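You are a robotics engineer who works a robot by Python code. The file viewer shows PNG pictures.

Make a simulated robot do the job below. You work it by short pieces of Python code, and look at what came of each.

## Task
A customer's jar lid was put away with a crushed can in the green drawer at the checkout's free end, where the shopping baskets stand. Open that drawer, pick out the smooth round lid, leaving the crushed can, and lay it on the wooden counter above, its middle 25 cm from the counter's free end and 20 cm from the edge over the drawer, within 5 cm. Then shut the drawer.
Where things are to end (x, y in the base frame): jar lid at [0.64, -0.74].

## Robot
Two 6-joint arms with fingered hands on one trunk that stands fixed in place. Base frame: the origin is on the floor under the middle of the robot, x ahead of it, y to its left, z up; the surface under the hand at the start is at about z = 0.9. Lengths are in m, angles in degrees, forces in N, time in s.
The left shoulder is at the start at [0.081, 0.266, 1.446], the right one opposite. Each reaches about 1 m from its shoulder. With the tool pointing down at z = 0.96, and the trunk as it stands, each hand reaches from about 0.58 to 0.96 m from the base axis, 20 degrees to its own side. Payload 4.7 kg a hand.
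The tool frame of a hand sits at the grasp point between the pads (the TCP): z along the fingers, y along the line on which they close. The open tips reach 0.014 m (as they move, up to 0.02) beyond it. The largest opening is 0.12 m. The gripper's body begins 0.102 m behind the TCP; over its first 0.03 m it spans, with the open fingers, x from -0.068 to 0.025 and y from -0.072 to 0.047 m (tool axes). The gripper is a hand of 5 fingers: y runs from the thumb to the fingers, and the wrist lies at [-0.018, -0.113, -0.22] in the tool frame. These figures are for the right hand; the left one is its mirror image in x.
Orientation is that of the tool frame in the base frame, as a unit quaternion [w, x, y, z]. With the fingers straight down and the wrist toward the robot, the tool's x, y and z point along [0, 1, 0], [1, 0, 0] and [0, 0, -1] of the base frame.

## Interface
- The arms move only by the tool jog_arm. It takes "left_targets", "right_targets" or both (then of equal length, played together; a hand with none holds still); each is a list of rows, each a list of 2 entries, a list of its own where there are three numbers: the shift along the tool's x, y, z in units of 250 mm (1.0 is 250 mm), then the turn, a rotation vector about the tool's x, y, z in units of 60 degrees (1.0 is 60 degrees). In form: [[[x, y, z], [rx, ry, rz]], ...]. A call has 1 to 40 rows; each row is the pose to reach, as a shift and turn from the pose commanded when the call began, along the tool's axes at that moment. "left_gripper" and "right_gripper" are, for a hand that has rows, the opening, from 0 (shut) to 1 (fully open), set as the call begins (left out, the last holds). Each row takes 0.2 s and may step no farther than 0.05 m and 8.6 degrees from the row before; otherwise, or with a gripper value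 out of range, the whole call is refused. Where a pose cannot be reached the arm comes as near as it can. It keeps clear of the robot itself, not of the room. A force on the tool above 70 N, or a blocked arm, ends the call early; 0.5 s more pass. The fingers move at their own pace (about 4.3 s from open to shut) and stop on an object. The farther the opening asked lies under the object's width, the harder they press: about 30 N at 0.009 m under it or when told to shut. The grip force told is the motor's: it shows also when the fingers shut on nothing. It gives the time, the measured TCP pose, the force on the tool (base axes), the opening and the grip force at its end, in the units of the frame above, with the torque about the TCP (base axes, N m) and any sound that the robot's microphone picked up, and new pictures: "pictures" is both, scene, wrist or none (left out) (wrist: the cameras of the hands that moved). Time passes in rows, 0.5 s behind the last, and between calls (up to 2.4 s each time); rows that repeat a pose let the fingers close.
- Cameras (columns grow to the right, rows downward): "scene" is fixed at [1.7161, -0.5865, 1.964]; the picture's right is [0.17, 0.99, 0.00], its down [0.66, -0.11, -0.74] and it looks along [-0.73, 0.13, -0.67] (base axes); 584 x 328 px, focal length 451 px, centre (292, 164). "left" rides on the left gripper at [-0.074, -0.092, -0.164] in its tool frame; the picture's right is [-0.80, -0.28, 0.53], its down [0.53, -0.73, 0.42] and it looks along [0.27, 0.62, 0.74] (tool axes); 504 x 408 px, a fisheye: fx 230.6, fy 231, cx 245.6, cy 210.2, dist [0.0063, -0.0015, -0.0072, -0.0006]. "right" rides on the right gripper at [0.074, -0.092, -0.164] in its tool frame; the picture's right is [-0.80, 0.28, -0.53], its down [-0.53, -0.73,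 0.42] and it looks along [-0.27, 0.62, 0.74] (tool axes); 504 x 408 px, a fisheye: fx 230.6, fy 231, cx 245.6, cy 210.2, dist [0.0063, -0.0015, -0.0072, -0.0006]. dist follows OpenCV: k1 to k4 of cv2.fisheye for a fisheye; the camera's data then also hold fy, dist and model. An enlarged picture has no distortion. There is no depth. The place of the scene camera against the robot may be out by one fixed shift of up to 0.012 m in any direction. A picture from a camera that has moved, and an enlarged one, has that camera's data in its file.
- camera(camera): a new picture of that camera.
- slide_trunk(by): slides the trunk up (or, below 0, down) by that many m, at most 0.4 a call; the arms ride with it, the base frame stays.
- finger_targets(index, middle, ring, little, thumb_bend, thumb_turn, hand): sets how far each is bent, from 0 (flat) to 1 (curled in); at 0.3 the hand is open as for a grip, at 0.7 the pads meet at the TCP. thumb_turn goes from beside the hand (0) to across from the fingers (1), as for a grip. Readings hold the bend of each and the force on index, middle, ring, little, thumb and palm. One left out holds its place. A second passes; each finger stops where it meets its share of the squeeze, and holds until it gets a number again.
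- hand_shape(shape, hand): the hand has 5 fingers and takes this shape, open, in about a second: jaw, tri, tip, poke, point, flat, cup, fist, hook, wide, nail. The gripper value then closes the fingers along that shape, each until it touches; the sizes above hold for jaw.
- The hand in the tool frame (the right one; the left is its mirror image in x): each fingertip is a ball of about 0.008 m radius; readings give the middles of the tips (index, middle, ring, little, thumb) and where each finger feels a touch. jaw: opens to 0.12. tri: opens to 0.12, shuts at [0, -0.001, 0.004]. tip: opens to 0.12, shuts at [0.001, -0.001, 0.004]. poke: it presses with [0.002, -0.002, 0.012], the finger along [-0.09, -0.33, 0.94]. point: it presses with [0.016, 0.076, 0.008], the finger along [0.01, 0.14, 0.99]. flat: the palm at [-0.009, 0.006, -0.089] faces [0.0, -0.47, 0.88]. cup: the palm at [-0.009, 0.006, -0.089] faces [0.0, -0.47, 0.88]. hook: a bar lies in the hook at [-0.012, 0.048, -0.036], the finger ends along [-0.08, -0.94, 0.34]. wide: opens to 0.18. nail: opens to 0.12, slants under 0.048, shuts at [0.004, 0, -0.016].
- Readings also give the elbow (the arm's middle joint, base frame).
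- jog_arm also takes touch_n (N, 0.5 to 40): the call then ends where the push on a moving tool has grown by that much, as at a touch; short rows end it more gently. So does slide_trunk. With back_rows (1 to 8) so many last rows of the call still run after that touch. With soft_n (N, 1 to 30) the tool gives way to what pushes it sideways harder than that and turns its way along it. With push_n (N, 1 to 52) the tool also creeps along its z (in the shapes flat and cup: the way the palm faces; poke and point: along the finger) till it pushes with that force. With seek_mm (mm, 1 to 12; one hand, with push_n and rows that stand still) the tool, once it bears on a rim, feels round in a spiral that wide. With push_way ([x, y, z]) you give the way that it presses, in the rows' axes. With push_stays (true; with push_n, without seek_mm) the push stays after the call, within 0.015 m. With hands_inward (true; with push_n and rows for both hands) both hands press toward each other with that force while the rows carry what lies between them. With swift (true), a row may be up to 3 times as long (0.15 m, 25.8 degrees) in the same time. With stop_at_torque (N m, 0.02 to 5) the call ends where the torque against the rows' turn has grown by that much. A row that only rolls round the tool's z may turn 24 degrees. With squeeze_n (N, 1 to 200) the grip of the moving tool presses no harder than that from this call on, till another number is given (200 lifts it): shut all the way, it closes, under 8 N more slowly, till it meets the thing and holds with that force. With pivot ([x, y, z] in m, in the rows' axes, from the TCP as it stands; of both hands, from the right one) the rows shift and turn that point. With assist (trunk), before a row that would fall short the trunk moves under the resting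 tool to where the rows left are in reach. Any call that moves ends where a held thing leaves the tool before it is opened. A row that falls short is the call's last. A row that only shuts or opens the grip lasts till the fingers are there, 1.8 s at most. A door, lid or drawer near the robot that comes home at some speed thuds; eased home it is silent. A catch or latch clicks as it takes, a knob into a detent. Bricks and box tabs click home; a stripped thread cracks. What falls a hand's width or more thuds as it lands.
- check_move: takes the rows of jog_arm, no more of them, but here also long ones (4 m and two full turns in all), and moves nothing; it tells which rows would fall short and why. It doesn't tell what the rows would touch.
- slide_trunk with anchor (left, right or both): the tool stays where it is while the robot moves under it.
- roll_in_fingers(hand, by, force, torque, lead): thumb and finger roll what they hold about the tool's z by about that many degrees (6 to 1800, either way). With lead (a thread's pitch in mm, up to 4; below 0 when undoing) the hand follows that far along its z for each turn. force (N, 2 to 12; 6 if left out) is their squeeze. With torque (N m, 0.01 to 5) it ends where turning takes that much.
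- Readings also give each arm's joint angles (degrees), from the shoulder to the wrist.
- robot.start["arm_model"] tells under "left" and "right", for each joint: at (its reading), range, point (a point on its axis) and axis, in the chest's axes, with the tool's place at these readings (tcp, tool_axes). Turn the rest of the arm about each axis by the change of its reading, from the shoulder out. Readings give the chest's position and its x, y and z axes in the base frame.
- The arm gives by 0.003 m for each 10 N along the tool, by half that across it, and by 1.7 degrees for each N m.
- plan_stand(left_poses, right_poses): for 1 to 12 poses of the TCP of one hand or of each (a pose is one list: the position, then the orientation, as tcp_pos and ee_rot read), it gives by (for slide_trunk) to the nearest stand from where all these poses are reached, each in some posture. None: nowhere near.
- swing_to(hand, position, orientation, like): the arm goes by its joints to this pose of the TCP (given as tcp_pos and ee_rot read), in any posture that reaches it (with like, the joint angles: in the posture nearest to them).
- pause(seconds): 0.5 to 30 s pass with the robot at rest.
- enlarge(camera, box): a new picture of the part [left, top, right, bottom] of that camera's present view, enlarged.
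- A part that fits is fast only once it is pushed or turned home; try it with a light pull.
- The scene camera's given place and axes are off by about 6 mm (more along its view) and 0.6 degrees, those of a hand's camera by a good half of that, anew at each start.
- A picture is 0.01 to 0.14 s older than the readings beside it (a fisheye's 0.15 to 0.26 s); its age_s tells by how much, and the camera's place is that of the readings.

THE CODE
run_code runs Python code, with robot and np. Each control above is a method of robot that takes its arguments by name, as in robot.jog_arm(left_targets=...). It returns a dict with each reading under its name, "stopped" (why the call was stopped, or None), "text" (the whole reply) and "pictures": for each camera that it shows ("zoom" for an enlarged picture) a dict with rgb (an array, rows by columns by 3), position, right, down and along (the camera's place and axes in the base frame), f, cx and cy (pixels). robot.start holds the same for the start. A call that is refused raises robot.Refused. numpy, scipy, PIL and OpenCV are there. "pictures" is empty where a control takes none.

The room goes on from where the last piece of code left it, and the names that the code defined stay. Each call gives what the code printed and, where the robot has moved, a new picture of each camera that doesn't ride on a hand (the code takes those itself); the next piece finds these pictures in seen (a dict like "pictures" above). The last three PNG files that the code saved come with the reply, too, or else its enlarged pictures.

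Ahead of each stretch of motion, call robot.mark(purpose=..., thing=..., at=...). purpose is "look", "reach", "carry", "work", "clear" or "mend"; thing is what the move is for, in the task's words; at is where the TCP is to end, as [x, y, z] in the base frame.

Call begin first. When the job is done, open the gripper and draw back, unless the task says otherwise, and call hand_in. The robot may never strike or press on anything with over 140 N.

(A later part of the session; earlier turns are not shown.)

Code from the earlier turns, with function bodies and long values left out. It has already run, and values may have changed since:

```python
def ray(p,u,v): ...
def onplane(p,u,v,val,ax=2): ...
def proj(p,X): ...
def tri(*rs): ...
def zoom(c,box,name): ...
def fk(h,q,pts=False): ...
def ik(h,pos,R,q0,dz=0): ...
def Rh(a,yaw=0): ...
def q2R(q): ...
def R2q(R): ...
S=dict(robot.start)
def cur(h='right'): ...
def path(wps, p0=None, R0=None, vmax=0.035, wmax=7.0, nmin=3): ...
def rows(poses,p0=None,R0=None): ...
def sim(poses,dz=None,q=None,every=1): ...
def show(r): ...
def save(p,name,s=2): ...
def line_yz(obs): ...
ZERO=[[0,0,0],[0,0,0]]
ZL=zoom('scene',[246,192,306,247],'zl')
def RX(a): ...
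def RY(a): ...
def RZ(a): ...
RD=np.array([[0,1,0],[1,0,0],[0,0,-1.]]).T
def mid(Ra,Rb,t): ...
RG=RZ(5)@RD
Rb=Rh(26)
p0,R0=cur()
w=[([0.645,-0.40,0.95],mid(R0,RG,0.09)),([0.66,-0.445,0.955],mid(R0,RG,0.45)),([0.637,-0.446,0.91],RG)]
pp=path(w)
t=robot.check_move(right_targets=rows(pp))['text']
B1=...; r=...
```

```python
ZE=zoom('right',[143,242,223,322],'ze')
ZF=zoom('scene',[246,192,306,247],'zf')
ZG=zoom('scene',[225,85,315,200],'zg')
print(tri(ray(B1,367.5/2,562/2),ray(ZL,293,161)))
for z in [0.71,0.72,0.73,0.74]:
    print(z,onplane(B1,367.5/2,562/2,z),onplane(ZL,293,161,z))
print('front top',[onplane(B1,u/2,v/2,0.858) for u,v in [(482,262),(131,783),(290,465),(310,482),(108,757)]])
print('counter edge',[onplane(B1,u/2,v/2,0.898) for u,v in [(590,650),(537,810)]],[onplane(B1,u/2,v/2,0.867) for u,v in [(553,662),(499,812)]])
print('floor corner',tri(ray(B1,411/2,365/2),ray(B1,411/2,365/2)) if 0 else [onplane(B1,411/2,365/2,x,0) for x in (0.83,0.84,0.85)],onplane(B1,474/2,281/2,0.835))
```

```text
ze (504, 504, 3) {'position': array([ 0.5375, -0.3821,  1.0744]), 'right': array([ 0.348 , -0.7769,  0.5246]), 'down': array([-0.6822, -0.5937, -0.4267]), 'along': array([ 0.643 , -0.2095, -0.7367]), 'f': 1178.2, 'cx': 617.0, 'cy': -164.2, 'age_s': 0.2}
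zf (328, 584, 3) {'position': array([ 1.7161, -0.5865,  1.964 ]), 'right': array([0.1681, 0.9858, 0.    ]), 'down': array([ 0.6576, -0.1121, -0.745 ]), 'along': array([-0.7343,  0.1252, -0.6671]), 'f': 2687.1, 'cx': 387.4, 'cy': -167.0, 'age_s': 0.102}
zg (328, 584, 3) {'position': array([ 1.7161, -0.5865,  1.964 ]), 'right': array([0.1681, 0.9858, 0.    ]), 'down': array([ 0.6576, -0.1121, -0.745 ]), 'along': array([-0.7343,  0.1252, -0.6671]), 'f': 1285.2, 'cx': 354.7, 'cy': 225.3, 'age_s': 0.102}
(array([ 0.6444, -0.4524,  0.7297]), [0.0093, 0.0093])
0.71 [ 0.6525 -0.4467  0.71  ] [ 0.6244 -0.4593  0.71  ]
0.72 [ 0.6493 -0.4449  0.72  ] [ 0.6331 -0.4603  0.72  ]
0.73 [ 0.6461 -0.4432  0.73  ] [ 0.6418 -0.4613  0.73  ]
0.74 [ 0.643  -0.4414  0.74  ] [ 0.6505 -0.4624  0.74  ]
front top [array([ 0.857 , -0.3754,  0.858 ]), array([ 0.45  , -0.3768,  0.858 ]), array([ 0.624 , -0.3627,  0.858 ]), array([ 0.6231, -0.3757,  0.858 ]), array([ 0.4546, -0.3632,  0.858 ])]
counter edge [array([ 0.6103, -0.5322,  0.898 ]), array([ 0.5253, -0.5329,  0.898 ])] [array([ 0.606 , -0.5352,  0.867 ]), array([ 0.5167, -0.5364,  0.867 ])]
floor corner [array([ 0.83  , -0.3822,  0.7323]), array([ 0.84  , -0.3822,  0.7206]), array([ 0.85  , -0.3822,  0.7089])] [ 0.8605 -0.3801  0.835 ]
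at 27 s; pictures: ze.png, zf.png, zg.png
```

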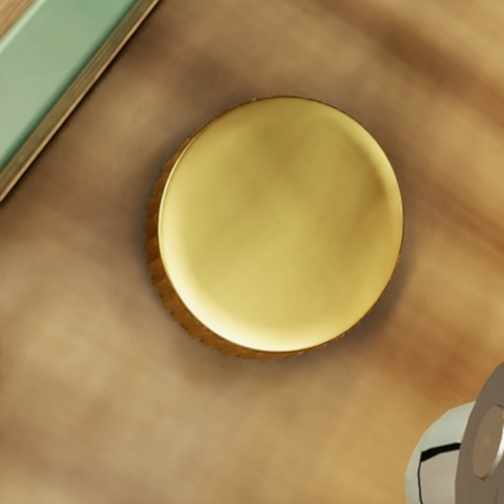

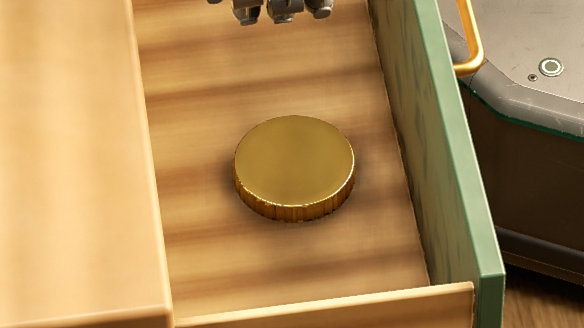

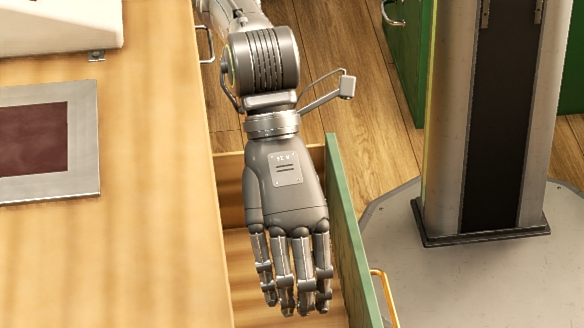

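```python
p0,R0=cur()
for tp in S['right_fingertips']:
    X=p0+R0@np.array(tp); print(X,proj(B1,X)*2,proj(ZG,X))
def circ(p,pts,z):
    Q=np.array([onplane(p,u,v,z)[:2] for u,v in pts]); A=np.c_[2*Q,np.ones(len(Q))]; s=np.linalg.lstsq(A,(Q**2).sum(1),rcond=None)[0]
    return s[:2],np.sqrt(s[2]+s[0]**2+s[1]**2)
ptsE=[(285,97),(403,215),(275,352),(159,235),(195,135),(365,128),(368,310),(192,315)]
for z in [0.715,0.725,0.735]: print(z,circ(ZE,ptsE,z))
RG=RZ(8)@RD
pp=path([([0.646,-0.443,0.775],RG)],vmax=0.028)
r=robot.jog_arm(right_targets=rows(pp)); show(r)
B2=robot.camera(camera='right')['pictures']['right']; save(B2,'b2')
c=proj(B2,[0.647,-0.445,0.725]); ZI=zoom('right',[int(c[0]-60),int(c[1]-60),int(c[0]+60),int(c[1]+60)],'zi')
ZG=zoom('scene',[225,125,315,240],'zg')
```

```text
[ 0.6944 -0.4344  0.9064] [505.0021 411.9673] [335.7287 311.5397]
[ 0.696  -0.4555  0.9061] [536.6632 434.2856] [317.7179 314.9715]
[ 0.6996 -0.4753  0.9115] [572.3225 447.0455] [300.9018 315.958 ]
[ 0.6993 -0.4921  0.9296] [617.6168 452.4904] [285.6376 306.3931]
[ 0.5757 -0.4523  0.9075] [439.7256 646.9045] [305.7589 243.5053]
0.715 (array([ 0.6516, -0.4471]), np.float64(0.03675945655067693))
0.725 (array([ 0.6484, -0.4453]), np.float64(0.03573665586757014))
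0.735 (array([ 0.6452, -0.4435]), np.float64(0.03471385518447079))
stopped: None
t: 28.8
right_tcp_pos: [0.6463, -0.4415, 0.7733]
right_ee_rot: [-0.003, 0.656, 0.755, -0.002]
right_contact_force: [0.1, 0.4, -1.0]
right_wrist_torque: [0.0, 0.01, 0.03]
right_gripper_width: 0.1031
right_gripper_force: 0.2
right_shape: jaw
right_bend: [0.36, 0.36, 0.36, 0.39, 0.35, 0.98]
right_finger forces: [0.0, 0.1, 0.0, 0.0, 0.0, 0.0]
right_fingertips: [[0.0084, 0.0588, 0.0051], [-0.0128, 0.0586, 0.0054], [-0.0328, 0.0605, -0.0001], [-0.0495, 0.0588, -0.0182], [0.0008, -0.061, 0.0038]]
right_joint angles: [14.5, 24.5, 0.0, 69.4, 34.1, -49.2, -16.1]
right_elbow: [0.2146, -0.437, 1.0534]
right joints allow a turn about the tool's z of: [130.0, -60.0]
trunk travel left (down, up): [-0.9, 0.04]
chest position: [0.0057, -0.0008, 1.4227]
chest axes: [[1.0, 0.0, -0.0042], [0.0, 1.0, 0.0006], [0.0042, -0.0006, 1.0]]
zi (504, 504, 3) {'position': array([ 0.5451, -0.382 ,  0.9384]), 'right': array([ 0.3897, -0.7588,  0.522 ]), 'down': array([-0.655 , -0.6268, -0.422 ]), 'along': array([ 0.6473, -0.1775, -0.7413]), 'f': 839.2, 'cx': 354.2, 'cy': 0.8, 'age_s': 0.211}
zg (328, 584, 3) {'position': array([ 1.7161, -0.5865,  1.964 ]), 'right': array([0.1681, 0.9858, 0.    ]), 'down': array([ 0.6576, -0.1121, -0.745 ]), 'along': array([-0.7343,  0.1252, -0.6671]), 'f': 1285.2, 'cx': 354.7, 'cy': 111.2, 'age_s': 0.113}
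at 29 s; pictures: scene, b2.png, zi.png, zg.png
```

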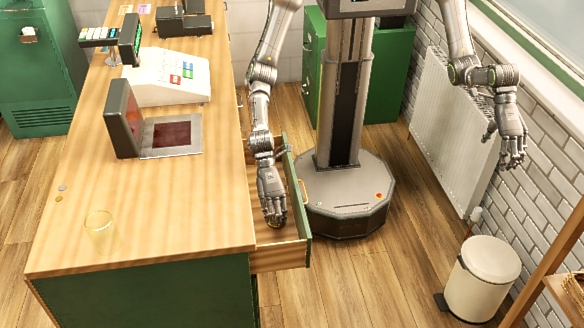

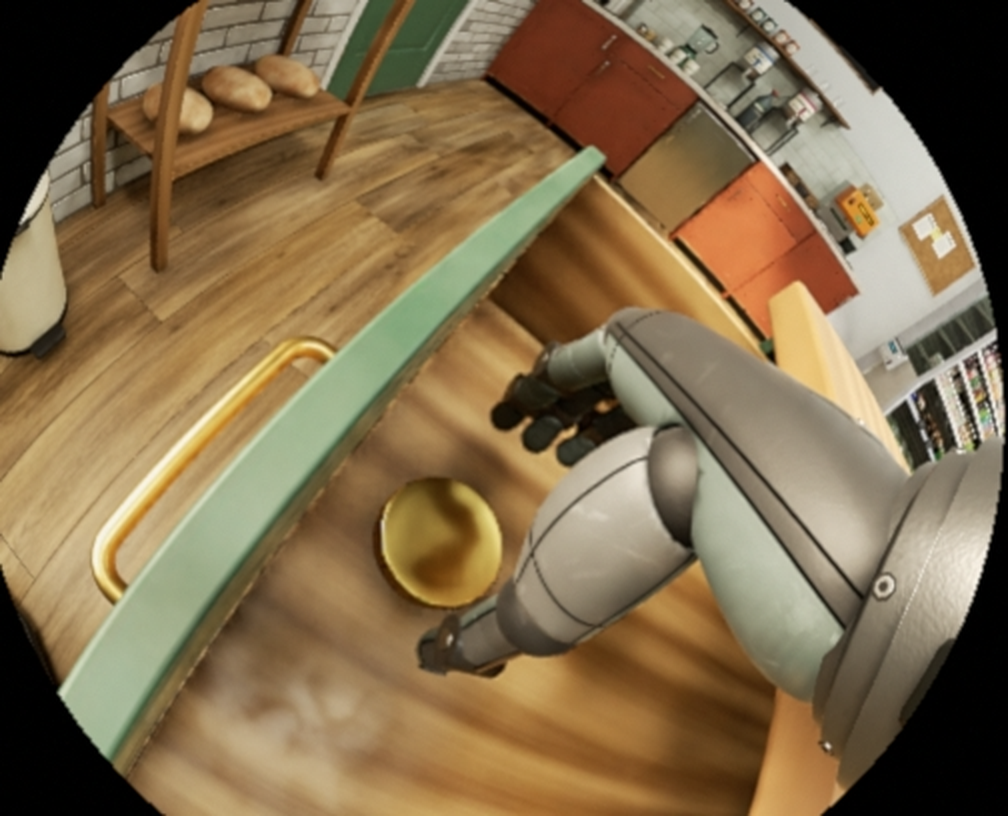

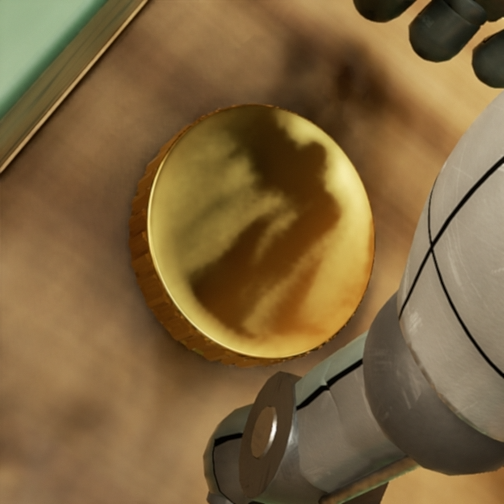

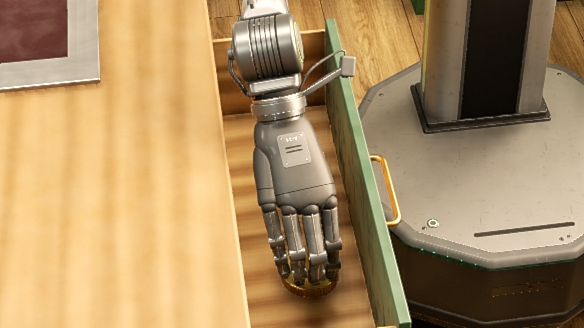

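```python
ptsI=[(250,105),(375,235),(270,359),(148,225),(175,143),(335,142),(347,323),(185,320)]
for z in [0.715,0.72,0.725,0.73,0.735,0.74]: print(z,circ(ZE,ptsE,z),circ(ZI,ptsI,z),circ(ZL,[(293,116),(353,160),(293,206),(233,162)],z))
print('floor corner',tri(ray(B1,411/2,365/2),ray(B2,489/2,297/2)))
print('front top corner',tri(ray(B1,482/2,262/2),ray(B2,606/2,157/2)))
a=onplane(ZL,293,206,0.725); print('thickness',a,onplane(ZL,294,222,a[0],0))
```

```text
0.715 (array([ 0.6516, -0.4471]), np.float64(0.03675945655067693)) (array([ 0.652, -0.448]), np.float64(0.03675121187819448)) (array([ 0.6282, -0.4597]), np.float64(0.03660344598043996))
0.72 (array([ 0.65  , -0.4462]), np.float64(0.036248056209124704)) (array([ 0.6496, -0.4466]), np.float64(0.03592866908771935)) (array([ 0.6325, -0.4602]), np.float64(0.036456914971708686))
0.725 (array([ 0.6484, -0.4453]), np.float64(0.03573665586757014)) (array([ 0.6472, -0.4451]), np.float64(0.03510612629725351)) (array([ 0.6369, -0.4607]), np.float64(0.03631038396298758))
0.73 (array([ 0.6468, -0.4444]), np.float64(0.035225255526015506)) (array([ 0.6449, -0.4436]), np.float64(0.034283583506786695)) (array([ 0.6412, -0.4612]), np.float64(0.036163852954249905))
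0.735 (array([ 0.6452, -0.4435]), np.float64(0.03471385518447079)) (array([ 0.6425, -0.4421]), np.float64(0.03346104071631345)) (array([ 0.6456, -0.4617]), np.float64(0.03601732194553129))
0.74 (array([ 0.6436, -0.4426]), np.float64(0.03420245484291614)) (array([ 0.6401, -0.4406]), np.float64(0.03263849792583286)) (array([ 0.6499, -0.4623]), np.float64(0.035870790936798694))
floor corner (array([ 0.857 , -0.3825,  0.7007]), [0.0004, 0.0004])
front top corner (array([ 0.8626, -0.3765,  0.8542]), [0.0012, 0.0012])
thickness [ 0.6726 -0.4659  0.725 ] [ 0.6726 -0.4656  0.7102]
at 29 s; pictures: none, as the robot has not moved
```

```python
robot.mark(purpose='reach',thing='jar lid',at=[0.650,-0.4435,0.716])
pp=[(np.array([0.648,-0.4425,0.762]),RG),(np.array([0.65,-0.4435,0.748]),RG),(np.array([0.65,-0.4435,0.734]),RG)]+[(np.array([0.65,-0.4435,z]),RG) for z in (0.727,0.723,0.720,0.717,0.714)]
r=robot.jog_arm(right_targets=rows(pp),right_gripper=0.78,touch_n=2.5); show(r)
B3=robot.camera(camera='right')['pictures']['right']; save(B3,'b3')
c=proj(B3,[0.65,-0.447,0.718]); ZJ=zoom('right',[int(c[0]-80),int(c[1]-80),int(c[0]+80),int(c[1]+80)],'zj')
ZG=zoom('scene',[245,185,305,240],'zg')
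```

```text
stopped: stopped in row 8 (right hand): the force on the tool changed by as much as was asked; the commanded pose now lies on the row's line, as far along as the tool got
t: 31.9
right_tcp_pos: [0.651, -0.4423, 0.7224]
right_ee_rot: [0.001, 0.656, 0.755, 0.002]
right_contact_force: [-0.2, -0.2, 0.2]
right_wrist_torque: [-0.04, -0.06, -0.01]
right_gripper_width: 0.0926
right_gripper_force: 0.0
right_shape: jaw
right_bend: [0.39, 0.39, 0.39, 0.38, 0.4, 0.99]
right_finger forces: [0.0, 0.8, 0.1, 0.1, 0.0, 0.0]
right_fingertips: [[0.0077, 0.0545, 0.0053], [-0.0134, 0.0552, 0.0033], [-0.0333, 0.0564, -0.0002], [-0.0514, 0.058, -0.0174], [-0.0003, -0.0567, 0.0035]]
right_touch: [-, [-0.0078, 0.0557, 0.0145], -, -, -]
right_joint angles: [17.1, 22.5, 0.0, 56.7, 37.7, -40.0, -24.0]
right_elbow: [0.2306, -0.4227, 1.0562]
right joints allow a turn about the tool's z of: [110.0, -40.0]
trunk travel left (down, up): [-0.899, 0.041]
chest position: [0.0056, -0.0009, 1.4226]
chest axes: [[1.0, 0.0, -0.0042], [0.0, 1.0, 0.0007], [0.0042, -0.0007, 1.0]]
stopped in row 8 (right hand): the force on the tool changed by as much as was asked; the commanded pose now lies on the row's line, as far along as the tool got
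zj (504, 504, 3) {'position': array([ 0.5488, -0.3825,  0.8865]), 'right': array([ 0.3861, -0.7579,  0.5259]), 'down': array([-0.6504, -0.628 , -0.4274]), 'along': array([ 0.6541, -0.177 , -0.7353]), 'f': 616.7, 'cx': 257.3, 'cy': 83.5, 'age_s': 0.191}
zg (328, 584, 3) {'position': array([ 1.7161, -0.5865,  1.964 ]), 'right': array([0.1681, 0.9858, 0.    ]), 'down': array([ 0.6576, -0.1121, -0.745 ]), 'along': array([-0.7343,  0.1252, -0.6671]), 'f': 2687.1, 'cx': 393.4, 'cy': -125.2, 'age_s': 0.127}
at 32 s; pictures: scene, b3.png, zj.png, zg.png
```

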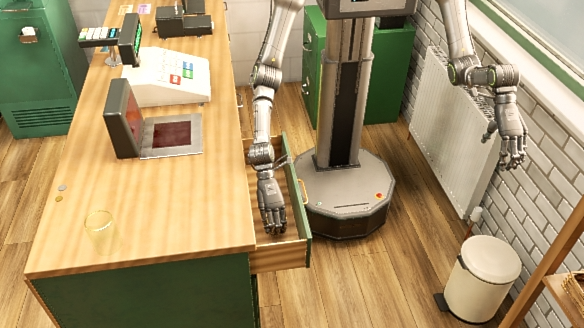

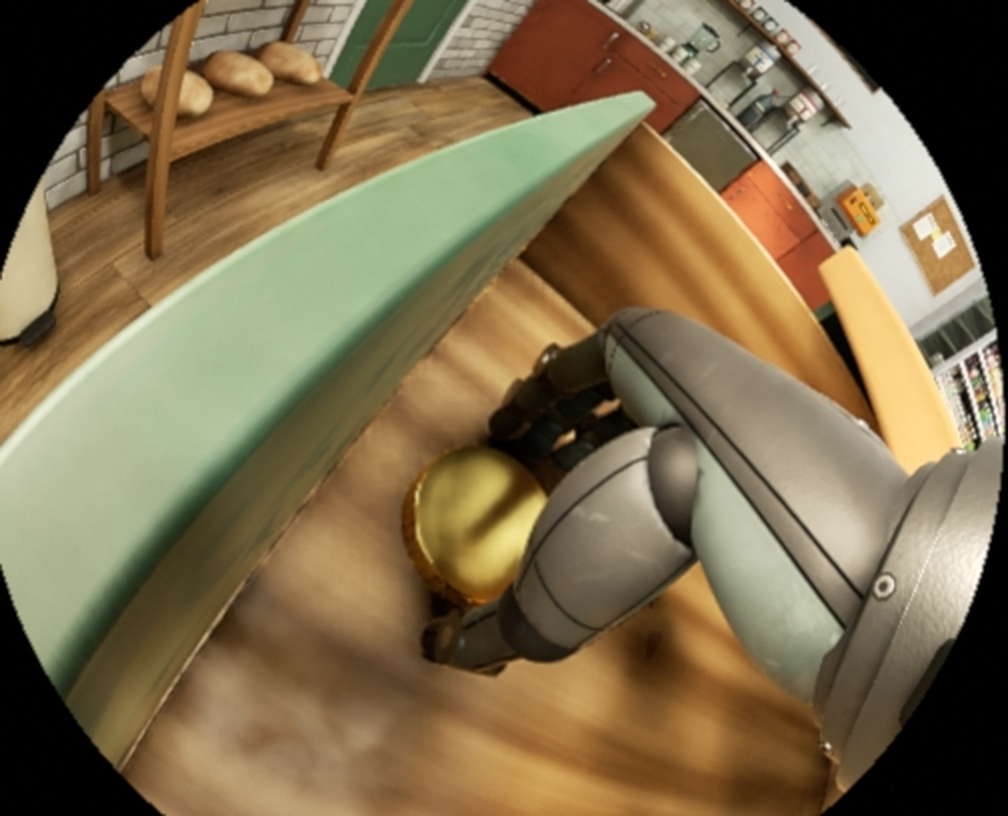

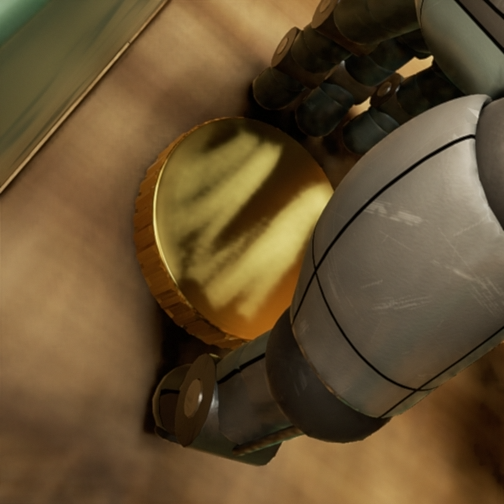

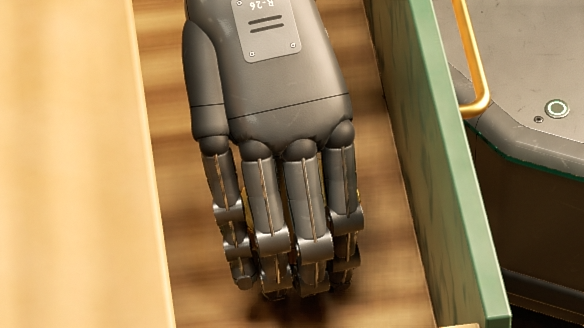

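```python
r=robot.jog_arm(right_targets=[ZERO],right_gripper=0.0,squeeze_n=12); show(r)
ZJ=zoom('right',[int(c[0]-80),int(c[1]-80),int(c[0]+80),int(c[1]+80)],'zj')
```

```text
stopped: None
t: 33.9
right_tcp_pos: [0.651, -0.4419, 0.7226]
right_ee_rot: [0.001, 0.657, 0.754, 0.002]
right_contact_force: [0.4, -0.1, 1.0]
right_mean force: [-0.22, 0.03, 0.93]
right_wrist_torque: [0.0, 0.0, -0.03]
right_gripper_width: 0.0656
right_gripper_force: 12.1
right_shape: jaw
right_bend: [0.46, 0.47, 0.51, 0.51, 0.48, 1.0]
right_finger forces: [6.7, 4.8, 0.0, 0.0, 11.2, 0.1]
right_fingertips: [[0.0062, 0.0438, 0.0051], [-0.0134, 0.0429, 0.0042], [-0.033, 0.0367, 0.0], [-0.0516, 0.0402, -0.0141], [0.0011, -0.0409, 0.0026]]
right_touch: [[0.0075, 0.0379, 0.0043], [-0.0118, 0.0381, 0.0062], -, -, [0.0007, -0.0345, 0.0028]]
right_joint angles: [17.1, 22.5, 0.0, 56.7, 37.6, -40.1, -23.9]
right_elbow: [0.2361, -0.4226, 1.0564]
right joints allow a turn about the tool's z of: [110.0, -40.0]
trunk travel left (down, up): [-0.899, 0.041]
chest position: [0.0055, -0.0007, 1.4226]
chest axes: [[1.0, 0.0, -0.0041], [0.0, 1.0, 0.0006], [0.0041, -0.0006, 1.0]]
zj (504, 504, 3) {'position': array([ 0.549 , -0.382 ,  0.8868]), 'right': array([ 0.3867, -0.7579,  0.5255]), 'down': array([-0.651 , -0.628 , -0.4265]), 'along': array([ 0.6532, -0.1772, -0.7361]), 'f': 616.7, 'cx': 257.3, 'cy': 83.5, 'age_s': 0.185}
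at 34 s; pictures: scene, zj.png
```

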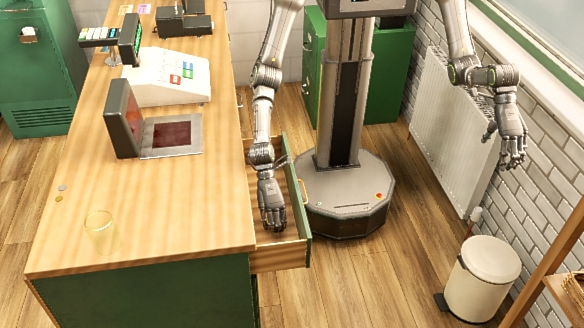

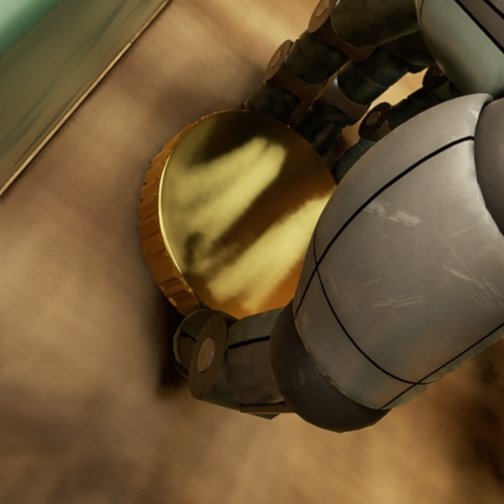

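```python
p0,R0=cur()
RP=RZ(-15)@RD
T=np.array([0.64,-0.74,0.9146])-RP@np.array([-0.002,0.002,0])
robot.mark(purpose='carry',thing='jar lid',at=T.tolist())
w=[(p0+[0,0,0.10],R0),(p0+[0,-0.002,0.185],R0),([0.648,-0.51,0.962],mid(R0,RP,0.25)),([0.642,-0.67,0.962],mid(R0,RP,0.8)),(T+[0,0,0.018],RP)]
pp=path(w,vmax=0.028); sim(pp,every=3)
t=robot.check_move(right_targets=rows(pp))['text']; print(t)
if t.startswith('every'):
    r=robot.jog_arm(right_targets=rows(pp)); show(r)
    B4=robot.camera(camera='right')['pictures']['right']; save(B4,'b4')
    ZJ=zoom('right',[int(c[0]-80),int(c[1]-80),int(c[0]+80),int(c[1]+80)],'zj')
```

```text
0 [ 0.651 -0.442  0.731] [ 17.  23.   0.  57.  37. -41. -23.] 0.0 elb [ 0.24 -0.42  1.06] wr [ 0.54 -0.48  0.95]
3 [ 0.651 -0.442  0.802] [ 15.  25.   0.  72.  34. -52. -14.] 0.0 elb [ 0.22 -0.44  1.06] wr [ 0.54 -0.48  1.02]
6 [ 0.651 -0.443  0.885] [ 15.  30.   0.  85.  34. -63.  -6.] 0.0 elb [ 0.21 -0.47  1.07] wr [ 0.54 -0.48  1.1 ]
9 [ 0.649 -0.479  0.951] [ 16.  37.   0.  91.  37. -69.   1.] 0.0 elb [ 0.22 -0.52  1.11] wr [ 0.54 -0.51  1.17]
12 [ 0.646 -0.555  0.962] [ 15.  44.   0.  86.  42. -65.   4.] 0.0 elb [ 0.21 -0.56  1.14] wr [ 0.53 -0.57  1.18]
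15 [ 0.643 -0.638  0.962] [ 16.  49.   0.  76.  47. -59.   3.] 0.0 elb [ 0.21 -0.58  1.17] wr [ 0.53 -0.64  1.18]
18 [ 0.64  -0.714  0.947] [ 18.  52.   0.  63.  51. -53.  -3.] 0.0 elb [ 0.22 -0.59  1.19] wr [ 0.53 -0.7   1.17]
20 [ 0.639 -0.738  0.933] [ 20.  51.   0.  56.  53. -50.  -7.] 0.0 elb [ 0.23 -0.59  1.19] wr [ 0.52 -0.73  1.15]
every row is in reach
right fingertips at the last pose, as now bent (base frame): [[0.683, -0.742, 0.93], [0.676, -0.761, 0.931], [0.665, -0.779, 0.935], [0.664, -0.797, 0.949], [0.599, -0.727, 0.932]]
stopped: None
t: 38.8
right_tcp_pos: [0.6386, -0.7417, 0.9342]
right_ee_rot: [0.001, 0.793, 0.609, -0.001]
right_contact_force: [-0.1, 0.5, -0.2]
right_wrist_torque: [-0.03, 0.03, 0.01]
right_gripper_width: 0.0652
right_gripper_force: 12.0
right_shape: jaw
right_bend: [0.47, 0.47, 0.51, 0.51, 0.49, 1.0]
right_finger forces: [6.9, 4.1, 0.0, 0.1, 10.7, 0.0]
right_fingertips: [[0.0071, 0.0436, 0.0049], [-0.0134, 0.0429, 0.0042], [-0.033, 0.0367, 0.0], [-0.0516, 0.0402, -0.0141], [-0.0005, -0.0406, 0.004]]
right_touch: [[0.006, 0.038, 0.004], [-0.011, 0.0375, 0.0038], -, -, [0.0011, -0.0344, 0.0036]]
right_joint angles: [19.0, 52.4, 0.0, 58.0, 53.0, -50.7, -5.7]
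right_elbow: [0.219, -0.5995, 1.1945]
right joints allow a turn about the tool's z of: [100.0, -30.0]
trunk travel left (down, up): [-0.899, 0.041]
chest position: [0.0054, -0.0025, 1.4213]
chest axes: [[1.0, 0.0, -0.0041], [0.0, 1.0, 0.0017], [0.0041, -0.0017, 1.0]]
zj (504, 504, 3) {'position': array([ 0.5673, -0.6476,  1.0986]), 'right': array([ 0.0624, -0.8474,  0.5273]), 'down': array([-0.8457, -0.3254, -0.423 ]), 'along': array([ 0.53  , -0.4196, -0.737 ]), 'f': 616.7, 'cx': 257.3, 'cy': 83.5, 'age_s': 0.197}
at 39 s; pictures: scene, b4.png, zj.png
```

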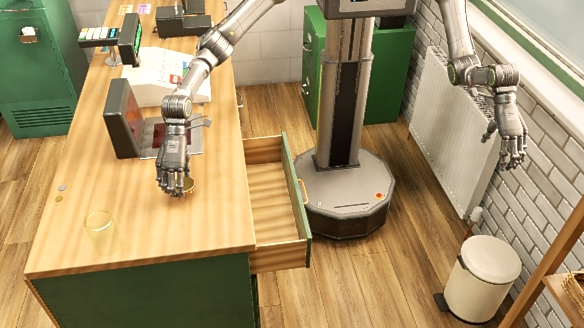

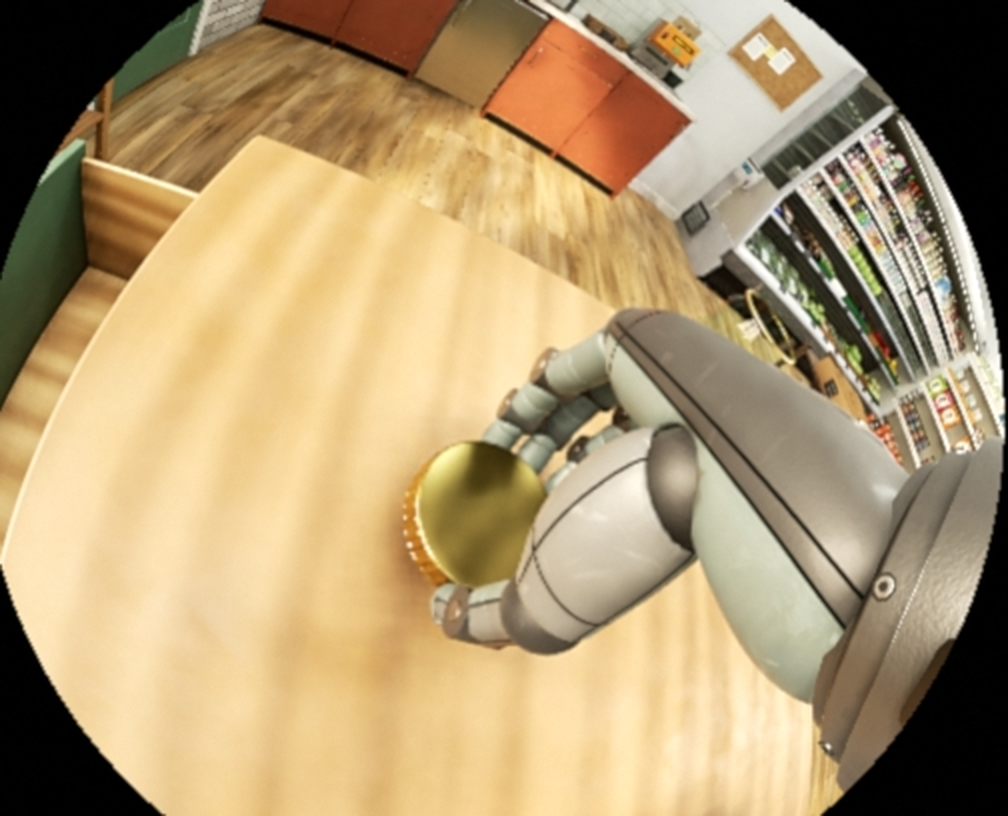

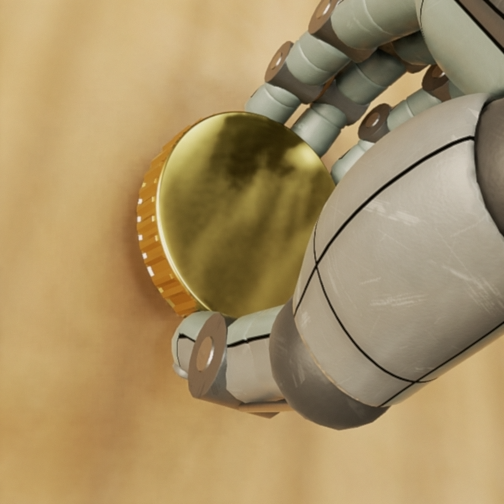

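```python
print('corner',onplane(B4,260/2,136/2,0.9))
p0,R0=cur()
pp=[(np.array([p0[0],p0[1]+0.002,z]),R0) for z in (0.925,0.919,0.916,0.913,0.910,0.907,0.904)]
r=robot.jog_arm(right_targets=rows(pp),touch_n=2.5); show(r)
if r['stopped']:
    robot.mark(purpose='clear',thing='jar lid',at=S['right_tcp_pos'])
    r=robot.jog_arm(right_targets=[ZERO],right_gripper=0.78); show(r)
ZJ=zoom('right',[int(c[0]-80),int(c[1]-80),int(c[0]+80),int(c[1]+80)],'zj')
```

```text
corner [ 0.8765 -0.5461  0.9   ]
stopped: stopped in row 6 (right hand): the force on the tool changed by as much as was asked; the commanded pose now lies on the row's line, as far along as the tool got
t: 40.7
right_tcp_pos: [0.6385, -0.7374, 0.914]
right_ee_rot: [0.0, 0.793, 0.609, -0.002]
right_contact_force: [0.0, -0.2, 0.8]
right_wrist_torque: [0.01, 0.02, 0.03]
right_gripper_width: 0.0652
right_gripper_force: 11.6
right_shape: jaw
right_bend: [0.47, 0.47, 0.51, 0.51, 0.49, 1.0]
right_finger forces: [6.9, 4.4, 0.0, 0.0, 11.0, 0.1]
right_fingertips: [[0.0071, 0.0436, 0.0049], [-0.0134, 0.0429, 0.0042], [-0.033, 0.0367, 0.0], [-0.0516, 0.0402, -0.0141], [-0.0005, -0.0406, 0.004]]
right_touch: [[0.0058, 0.0373, 0.0043], [-0.0111, 0.0368, 0.0041], -, -, [0.0006, -0.0341, 0.0039]]
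right_joint angles: [19.2, 50.7, 0.0, 56.0, 52.2, -49.0, -6.9]
right_elbow: [0.2239, -0.5889, 1.1839]
right joints allow a turn about the tool's z of: [100.0, -30.0]
trunk travel left (down, up): [-0.899, 0.041]
chest position: [0.0054, -0.0025, 1.4213]
chest axes: [[1.0, 0.0, -0.0041], [0.0, 1.0, 0.0017], [0.0041, -0.0017, 1.0]]
stopped in row 6 (right hand): the force on the tool changed by as much as was asked; the commanded pose now lies on the row's line, as far along as the tool got
stopped: None
t: 42.9
right_tcp_pos: [0.6383, -0.7356, 0.916]
right_ee_rot: [0.001, 0.794, 0.608, -0.002]
right_contact_force: [0.9, -0.1, 0.1]
right_mean force: [0.1, -0.07, 0.33]
right_wrist_torque: [0.01, 0.03, 0.02]
right_gripper_width: 0.0955
right_gripper_force: 0.0
right_shape: jaw
right_bend: [0.39, 0.38, 0.39, 0.39, 0.38, 0.99]
right_finger forces: [0.0, 0.0, 0.0, 0.0, 0.1, 0.0]
right_fingertips: [[0.0071, 0.0567, 0.0041], [-0.0137, 0.0559, 0.005], [-0.0334, 0.0562, -0.0001], [-0.0511, 0.0574, -0.0166], [-0.0005, -0.0569, 0.0046]]
right_joint angles: [19.0, 50.8, 0.0, 56.6, 52.0, -49.1, -6.5]
right_elbow: [0.2226, -0.5883, 1.1832]
right joints allow a turn about the tool's z of: [100.0, -30.0]
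trunk travel left (down, up): [-0.899, 0.041]
chest position: [0.0054, -0.0025, 1.4213]
chest axes: [[1.0, 0.0, -0.0041], [0.0, 1.0, 0.0017], [0.0041, -0.0017, 1.0]]
zj (504, 504, 3) {'position': array([ 0.5687, -0.6419,  1.0802]), 'right': array([ 0.0639, -0.8457,  0.5297]), 'down': array([-0.8446, -0.3286, -0.4228]), 'along': array([ 0.5316, -0.4204, -0.7353]), 'f': 616.7, 'cx': 257.3, 'cy': 83.5, 'age_s': 0.204}
at 43 s; pictures: scene, zj.png
```

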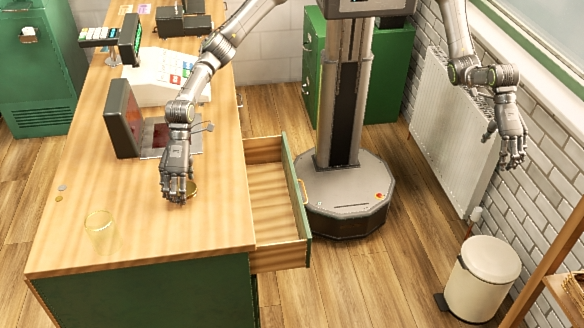

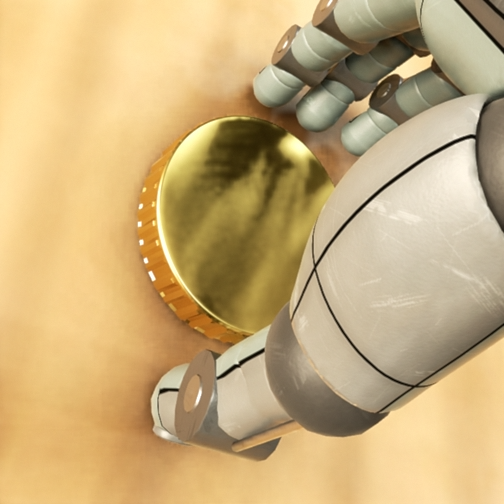

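```python
p0,R0=cur()
for a,yw in [(45,15),(45,25),(50,25)]:
    RC=Rh(a,yw)
    w=[(p0+[0,0.002,0.05],R0),([0.645,-0.62,0.985],mid(R0,RC,0.2)),([0.64,-0.42,0.945],mid(R0,RC,0.6)),([0.625,-0.325,0.88],mid(R0,RC,0.85)),([0.61,-0.315,0.826],RC)]
    pp=path(w,vmax=0.036); print(a,yw,len(pp)); sim(pp,every=2)
    print(robot.check_move(right_targets=rows(pp+[(np.array([0.61,y,0.826]),RC) for y in (-0.35,-0.4,-0.45,-0.5,-0.535)]))['text'])
```

```text
45 15 18
0 [ 0.638 -0.735  0.93 ] [ 19.  51.   0.  57.  52. -51.  -6.] 0.0 elb [ 0.23 -0.59  1.19] wr [ 0.52 -0.72  1.15]
2 [ 0.639 -0.728  0.971] [ 17.  54.   0.  66.  48. -54.   4.] 0.0 elb [ 0.21 -0.6   1.2 ] wr [ 0.52 -0.71  1.19]
4 [ 0.644 -0.655  0.984] [ 13.  49.   0.  85.  27. -61.  26.] 0.0 elb [ 0.19 -0.58  1.16] wr [ 0.52 -0.61  1.19]
6 [ 0.645 -0.582  0.983] [ 12.  38.   0.  97.   6. -71.  38.] 0.0 elb [ 0.19 -0.53  1.1 ] wr [ 0.51 -0.5   1.18]
8 [ 0.644 -0.514  0.972] [ 12.  24.   0. 102. -16. -76.  42.] 0.0 elb [ 0.2  -0.44  1.05] wr [ 0.51 -0.4   1.15]
10 [ 0.641 -0.448  0.954] [ 12.   9.   0. 100. -40. -74.  46.] 0.0 elb [ 0.2  -0.33  1.02] wr [ 0.51 -0.31  1.11]
12 [ 0.637 -0.384  0.93 ] [ 12.  -4.   0.  92. -64. -71.  59.] 0.0 elb [ 0.19 -0.23  1.01] wr [ 0.52 -0.21  1.06]
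14 [ 0.627 -0.329  0.888] [ 14. -12.   0.  77. -85. -73.  81.] 0.0 elb [ 0.2  -0.17  1.02] wr [ 0.52 -0.13  0.99]
16 [ 0.613 -0.316  0.838] [ 19. -12.   0.  55. -93. -84. 104.] 0.0 elb [ 0.23 -0.17  1.04] wr [ 0.53 -0.1   0.92]
17 [ 0.61  -0.315  0.826] [ 21. -12.   0.  49. -93. -86. 110.] 0.0 elb [ 0.25 -0.17  1.04] wr [ 0.53 -0.09  0.9 ]
right hand would fall short: row 14, 15, 16, 17, 18, 19 (row 14: the arm would meet the robot's body; short by 0.008 m and 1.0 degrees; another posture of the arm reaches the last pose; with assist the robot looks for a place from which the rows are in reach)
right fingertips at the last pose, as now bent (base frame): [[0.627, -0.575, 0.862], [0.608, -0.58, 0.862], [0.588, -0.582, 0.865], [0.567, -0.576, 0.878], [0.599, -0.499, 0.783]]
45 25 18
0 [ 0.638 -0.735  0.93 ] [ 19.  51.   0.  57.  52. -51.  -6.] 0.0 elb [ 0.23 -0.59  1.19] wr [ 0.52 -0.72  1.15]
2 [ 0.639 -0.728  0.971] [ 17.  54.   0.  66.  49. -54.   3.] 0.0 elb [ 0.21 -0.6   1.2 ] wr [ 0.52 -0.71  1.19]
4 [ 0.644 -0.655  0.984] [ 13.  49.   0.  85.  29. -60.  25.] 0.0 elb [ 0.19 -0.58  1.16] wr [ 0.51 -0.61  1.19]
6 [ 0.645 -0.582  0.983] [ 11.  39.   0.  97.   9. -68.  36.] 0.0 elb [ 0.19 -0.53  1.11] wr [ 0.51 -0.51  1.18]
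8 [ 0.644 -0.514  0.972] [ 11.  26.   0. 103. -12. -73.  40.] 0.0 elb [ 0.19 -0.45  1.05] wr [ 0.5  -0.41  1.15]
10 [ 0.641 -0.448  0.954] [ 10.  11.   0. 103. -34. -70.  44.] 0.0 elb [ 0.18 -0.34  1.02] wr [ 0.49 -0.32  1.11]
12 [ 0.637 -0.384  0.93 ] [  9.  -3.   0.  96. -58. -65.  54.] 0.0 elb [ 0.17 -0.24  1.01] wr [ 0.49 -0.23  1.06]
14 [ 0.627 -0.329  0.888] [  9. -12.   0.  83. -83. -63.  77.] 0.0 elb [ 0.17 -0.18  1.01] wr [ 0.49 -0.15  0.99]
16 [ 0.613 -0.316  0.838] [ 12. -13.   0.  65. -97. -71. 100.] 0.0 elb [ 0.19 -0.17  1.02] wr [ 0.49 -0.11  0.92]
17 [ 0.61  -0.315  0.826] [ 14. -12.   0.  60. -98. -74. 105.] 0.0 elb [ 0.2  -0.17  1.02] wr [ 0.49 -0.11  0.9 ]
right hand would fall short: row 15, 16, 17, 18, 19 (row 15: the arm would meet the robot's body; short by 0.033 m and 5.0 degrees; another posture of the arm reaches the last pose; with assist the robot looks for a place from which the rows are in reach)
right fingertips at the last pose, as now bent (base frame): [[0.634, -0.571, 0.862], [0.616, -0.58, 0.862], [0.596, -0.585, 0.865], [0.575, -0.583, 0.878], [0.593, -0.501, 0.783]]
50 25 18
0 [ 0.638 -0.735  0.93 ] [ 19.  51.   0.  57.  52. -51.  -6.] 0.0 elb [ 0.23 -0.59  1.19] wr [ 0.52 -0.72  1.15]
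2 [ 0.639 -0.728  0.971] [ 17.  54.   0.  66.  49. -54.   3.] 0.0 elb [ 0.21 -0.6   1.2 ] wr [ 0.52 -0.71  1.19]
4 [ 0.644 -0.655  0.984] [ 13.  49.   0.  84.  30. -61.  25.] 0.0 elb [ 0.19 -0.59  1.16] wr [ 0.52 -0.61  1.19]
6 [ 0.645 -0.582  0.983] [ 12.  40.   0.  96.  11. -69.  36.] 0.0 elb [ 0.19 -0.54  1.11] wr [ 0.51 -0.51  1.18]
8 [ 0.644 -0.514  0.972] [ 12.  27.   0. 102. -10. -74.  40.] 0.0 elb [ 0.19 -0.45  1.06] wr [ 0.5  -0.42  1.15]
10 [ 0.641 -0.448  0.954] [ 11.  12.   0. 103. -31. -73.  43.] 0.0 elb [ 0.19 -0.35  1.02] wr [ 0.5  -0.33  1.12]
12 [ 0.637 -0.384  0.93 ] [ 10.  -1.   0.  97. -53. -68.  52.] 0.0 elb [ 0.18 -0.25  1.01] wr [ 0.5  -0.24  1.07]
14 [ 0.627 -0.329  0.888] [ 10. -11.   0.  85. -76. -65.  72.] 0.0 elb [ 0.17 -0.18  1.01] wr [ 0.5  -0.16  1.01]
16 [ 0.613 -0.316  0.838] [ 12. -13.   0.  69. -90. -70.  94.] 0.0 elb [ 0.18 -0.17  1.02] wr [ 0.5  -0.12  0.94]
17 [ 0.61  -0.315  0.826] [ 13. -12.   0.  65. -92. -72.  99.] 0.0 elb [ 0.19 -0.17  1.02] wr [ 0.5  -0.12  0.92]
right hand would fall short: row 15, 16, 17, 18, 19 (row 15: the arm would meet the robot's body; short by 0.026 m and 4.0 degrees; another posture of the arm reaches the last pose; with assist the robot looks for a place from which the rows are in reach)
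right fingertips at the last pose, as now bent (base frame): [[0.635, -0.574, 0.858], [0.617, -0.582, 0.858], [0.598, -0.588, 0.862], [0.577, -0.587, 0.875], [0.592, -0.498, 0.786]]
at 43 s; pictures: scene
```

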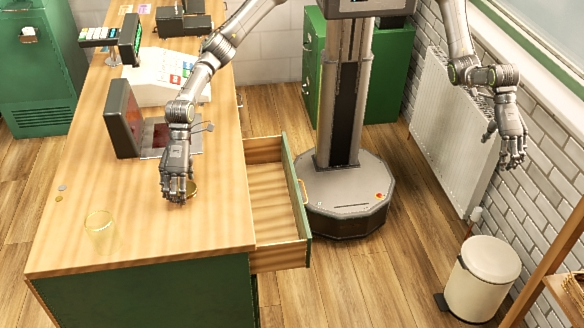

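```python
for a,yw,xx in [(40,5,0.61),(40,10,0.635),(40,15,0.66)]:
    RC=Rh(a,yw)
    w=[(p0+[0,0.002,0.05],R0),([0.66,-0.62,0.985],mid(R0,RC,0.2)),([0.69,-0.43,0.945],mid(R0,RC,0.62)),([xx+0.05,-0.33,0.882],mid(R0,RC,0.9)),([xx,-0.325,0.821],RC)]
    pp=path(w,vmax=0.036); print(a,yw,len(pp)); sim(pp[-8:],every=1,q=[12,9,0,100,-40,-74,46])
    print(robot.check_move(right_targets=rows(pp+[(np.array([xx,y,0.821]),RC) for y in (-0.35,-0.4,-0.45,-0.5,-0.535)]))['text'])
```

```text
40 5 18
0 [ 0.69  -0.44   0.948] [ 20.   5.   0.  85. -55. -74.  59.] 0.0 elb [ 0.25 -0.29  1.03] wr [ 0.58 -0.26  1.08]
1 [ 0.688 -0.406  0.936] [ 22.  -1.   0.  78. -67. -76.  68.] 0.0 elb [ 0.26 -0.25  1.04] wr [ 0.59 -0.21  1.06]
2 [ 0.681 -0.369  0.919] [ 24.  -5.   0.  69. -78. -80.  79.] 0.0 elb [ 0.27 -0.21  1.04] wr [ 0.59 -0.16  1.02]
3 [ 0.67  -0.34   0.899] [ 27.  -8.   0.  58. -86. -86.  92.] 0.0 elb [ 0.28 -0.19  1.06] wr [ 0.6  -0.12  0.99]
4 [ 0.657 -0.329  0.877] [ 30.  -9.   0.  45. -88. -92. 104.] 0.0 elb [ 0.3  -0.18  1.07] wr [ 0.6  -0.1   0.95]
5 [ 0.636 -0.326  0.851] [ 33.  -9.   0.  34. -88. -96. 114.] 0.0 elb [ 0.32 -0.17  1.08] wr [ 0.59 -0.09  0.91]
6 [ 0.619 -0.325  0.831] [ 36.  -9.   0.  23. -86. -98. 124.] 0.0 elb [ 0.33 -0.17  1.09] wr [ 0.58 -0.09  0.89]
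7 [ 0.61  -0.325  0.821] [ 41.  -9.   0.  10. -82. -99. 133.] 0.001 elb [ 0.36 -0.16  1.12] wr [ 0.57 -0.09  0.88]
every row is in reach
right fingertips at the last pose, as now bent (base frame): [[0.62, -0.574, 0.86], [0.6, -0.576, 0.86], [0.58, -0.574, 0.864], [0.561, -0.563, 0.875], [0.606, -0.502, 0.775]]
40 10 18
0 [ 0.69  -0.442  0.949] [ 19.   6.   0.  87. -52. -72.  56.] 0.0 elb [ 0.24 -0.3   1.03] wr [ 0.57 -0.27  1.08]
1 [ 0.69  -0.408  0.937] [ 20.   0.   0.  81. -65. -72.  65.] 0.0 elb [ 0.25 -0.26  1.03] wr [ 0.57 -0.22  1.06]
2 [ 0.689 -0.371  0.92 ] [ 22.  -5.   0.  71. -77. -75.  77.] 0.0 elb [ 0.26 -0.22  1.04] wr [ 0.58 -0.17  1.02]
3 [ 0.687 -0.34   0.899] [ 26.  -8.   0.  58. -86. -81.  91.] 0.0 elb [ 0.28 -0.19  1.05] wr [ 0.6  -0.13  0.99]
4 [ 0.683 -0.329  0.876] [ 32.  -8.   0.  42. -88. -87. 105.] 0.0 elb [ 0.31 -0.18  1.08] wr [ 0.61 -0.1   0.95]
5 [ 0.664 -0.326  0.85 ] [ 35.  -9.   0.  30. -88. -91. 116.] 0.0 elb [ 0.33 -0.18  1.09] wr [ 0.6  -0.1   0.91]
6 [ 0.645 -0.325  0.831] [ 38.  -9.   0.  18. -87. -94. 125.] 0.0 elb [ 0.35 -0.17  1.1 ] wr [ 0.58 -0.09  0.89]
7 [ 0.635 -0.325  0.821] [ 41.  -9.   0.  10. -85. -95. 132.] 0.0024 elb [ 0.36 -0.17  1.12] wr [ 0.57 -0.09  0.88]
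every row is in reach
right fingertips at the last pose, as now bent (base frame): [[0.648, -0.573, 0.86], [0.629, -0.577, 0.86], [0.608, -0.576, 0.864], [0.588, -0.567, 0.875], [0.628, -0.502, 0.775]]
40 15 18
0 [ 0.688 -0.441  0.949] [ 17.   6.   0.  89. -50. -69.  55.] 0.0 elb [ 0.23 -0.31  1.03] wr [ 0.56 -0.28  1.08]
1 [ 0.694 -0.407  0.937] [ 19.   1.   0.  82. -63. -69.  64.] 0.0 elb [ 0.24 -0.26  1.03] wr [ 0.57 -0.23  1.06]
2 [ 0.702 -0.37   0.919] [ 22.  -4.   0.  72. -76. -71.  77.] 0.0 elb [ 0.26 -0.22  1.04] wr [ 0.58 -0.18  1.02]
3 [ 0.708 -0.34   0.899] [ 27.  -7.   0.  57. -85. -77.  91.] 0.0 elb [ 0.29 -0.2   1.06] wr [ 0.6  -0.13  0.99]
4 [ 0.709 -0.329  0.876] [ 33.  -7.   0.  40. -89. -83. 105.] 0.0 elb [ 0.32 -0.19  1.08] wr [ 0.61 -0.11  0.95]
5 [ 0.691 -0.326  0.85 ] [ 37.  -8.   0.  27. -89. -87. 117.] 0.0 elb [ 0.34 -0.18  1.1 ] wr [ 0.6  -0.1   0.91]
6 [ 0.671 -0.325  0.831] [ 42.  -8.   0.  10. -88. -89. 130.] 0.0003 elb [ 0.37 -0.17  1.12] wr [ 0.59 -0.1   0.89]
7 [ 0.66  -0.325  0.821] [ 41.  -8.   0.  10. -88. -90. 131.] 0.0037 elb [ 0.36 -0.17  1.12] wr [ 0.58 -0.1   0.88]
every row is in reach
right fingertips at the last pose, as now bent (base frame): [[0.676, -0.572, 0.86], [0.657, -0.577, 0.86], [0.637, -0.578, 0.864], [0.616, -0.571, 0.875], [0.651, -0.502, 0.775]]
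at 43 s; pictures: scene
```

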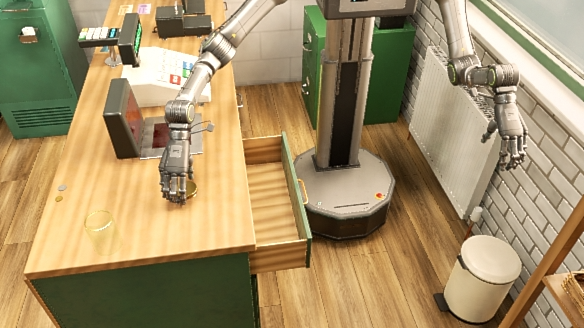

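```python
RC=Rh(41,6); xx=0.598
w=[(p0+[0,0.002,0.05],R0),([0.66,-0.62,0.985],mid(R0,RC,0.2)),([0.685,-0.43,0.945],mid(R0,RC,0.62)),([xx+0.06,-0.33,0.884],mid(R0,RC,0.9)),([xx,-0.327,0.823],RC)]
pp=path(w,vmax=0.034); sim(pp[-6:],q=[12,9,0,100,-40,-74,46])
t=robot.check_move(right_targets=rows(pp+[(np.array([xx,y,0.823]),RC) for y in (-0.35,-0.4,-0.45,-0.5,-0.535)]))['text']; print(t)
if t.startswith('every'):
    robot.mark(purpose='reach',thing='green drawer front',at=[xx,-0.327,0.823])
    r=robot.jog_arm(right_targets=rows(pp),right_gripper=0.11); show(r)
    C1=robot.camera(camera='right')['pictures']['right']; save(C1,'c1')
    ZD=zoom('scene',[160,140,360,260],'zd')
```

```text
0 [ 0.674 -0.356  0.912] [ 24.  -7.   0.  67. -81. -81.  82.] 0.0 elb [ 0.27 -0.2   1.04] wr [ 0.59 -0.15  1.01]
1 [ 0.663 -0.333  0.893] [ 27.  -9.   0.  56. -87. -87.  94.] 0.0 elb [ 0.28 -0.18  1.06] wr [ 0.59 -0.11  0.98]
2 [ 0.65  -0.329  0.872] [ 29.  -9.   0.  47. -88. -91. 104.] 0.0 elb [ 0.29 -0.18  1.06] wr [ 0.59 -0.1   0.95]
3 [ 0.627 -0.328  0.849] [ 29. -10.   0.  40. -89. -94. 111.] 0.0 elb [ 0.3  -0.18  1.07] wr [ 0.57 -0.09  0.92]
4 [ 0.608 -0.327  0.832] [ 29. -10.   0.  35. -89. -96. 117.] 0.0 elb [ 0.3  -0.17  1.07] wr [ 0.56 -0.09  0.89]
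5 [ 0.598 -0.327  0.823] [ 30. -10.   0.  32. -89. -98. 120.] 0.0 elb [ 0.3  -0.17  1.07] wr [ 0.56 -0.09  0.88]
right hand would fall short: row 15, 16, 17, 18, 19, 20 (row 15: the arm would meet the robot's body; short by 0.005 m and 1.0 degrees; another posture of the arm reaches the last pose; with assist the robot looks for a place from which the rows are in reach)
right fingertips at the last pose, as now bent (base frame): [[0.609, -0.575, 0.862], [0.589, -0.577, 0.862], [0.568, -0.575, 0.865], [0.549, -0.565, 0.877], [0.594, -0.501, 0.777]]
at 43 s; pictures: scene
```

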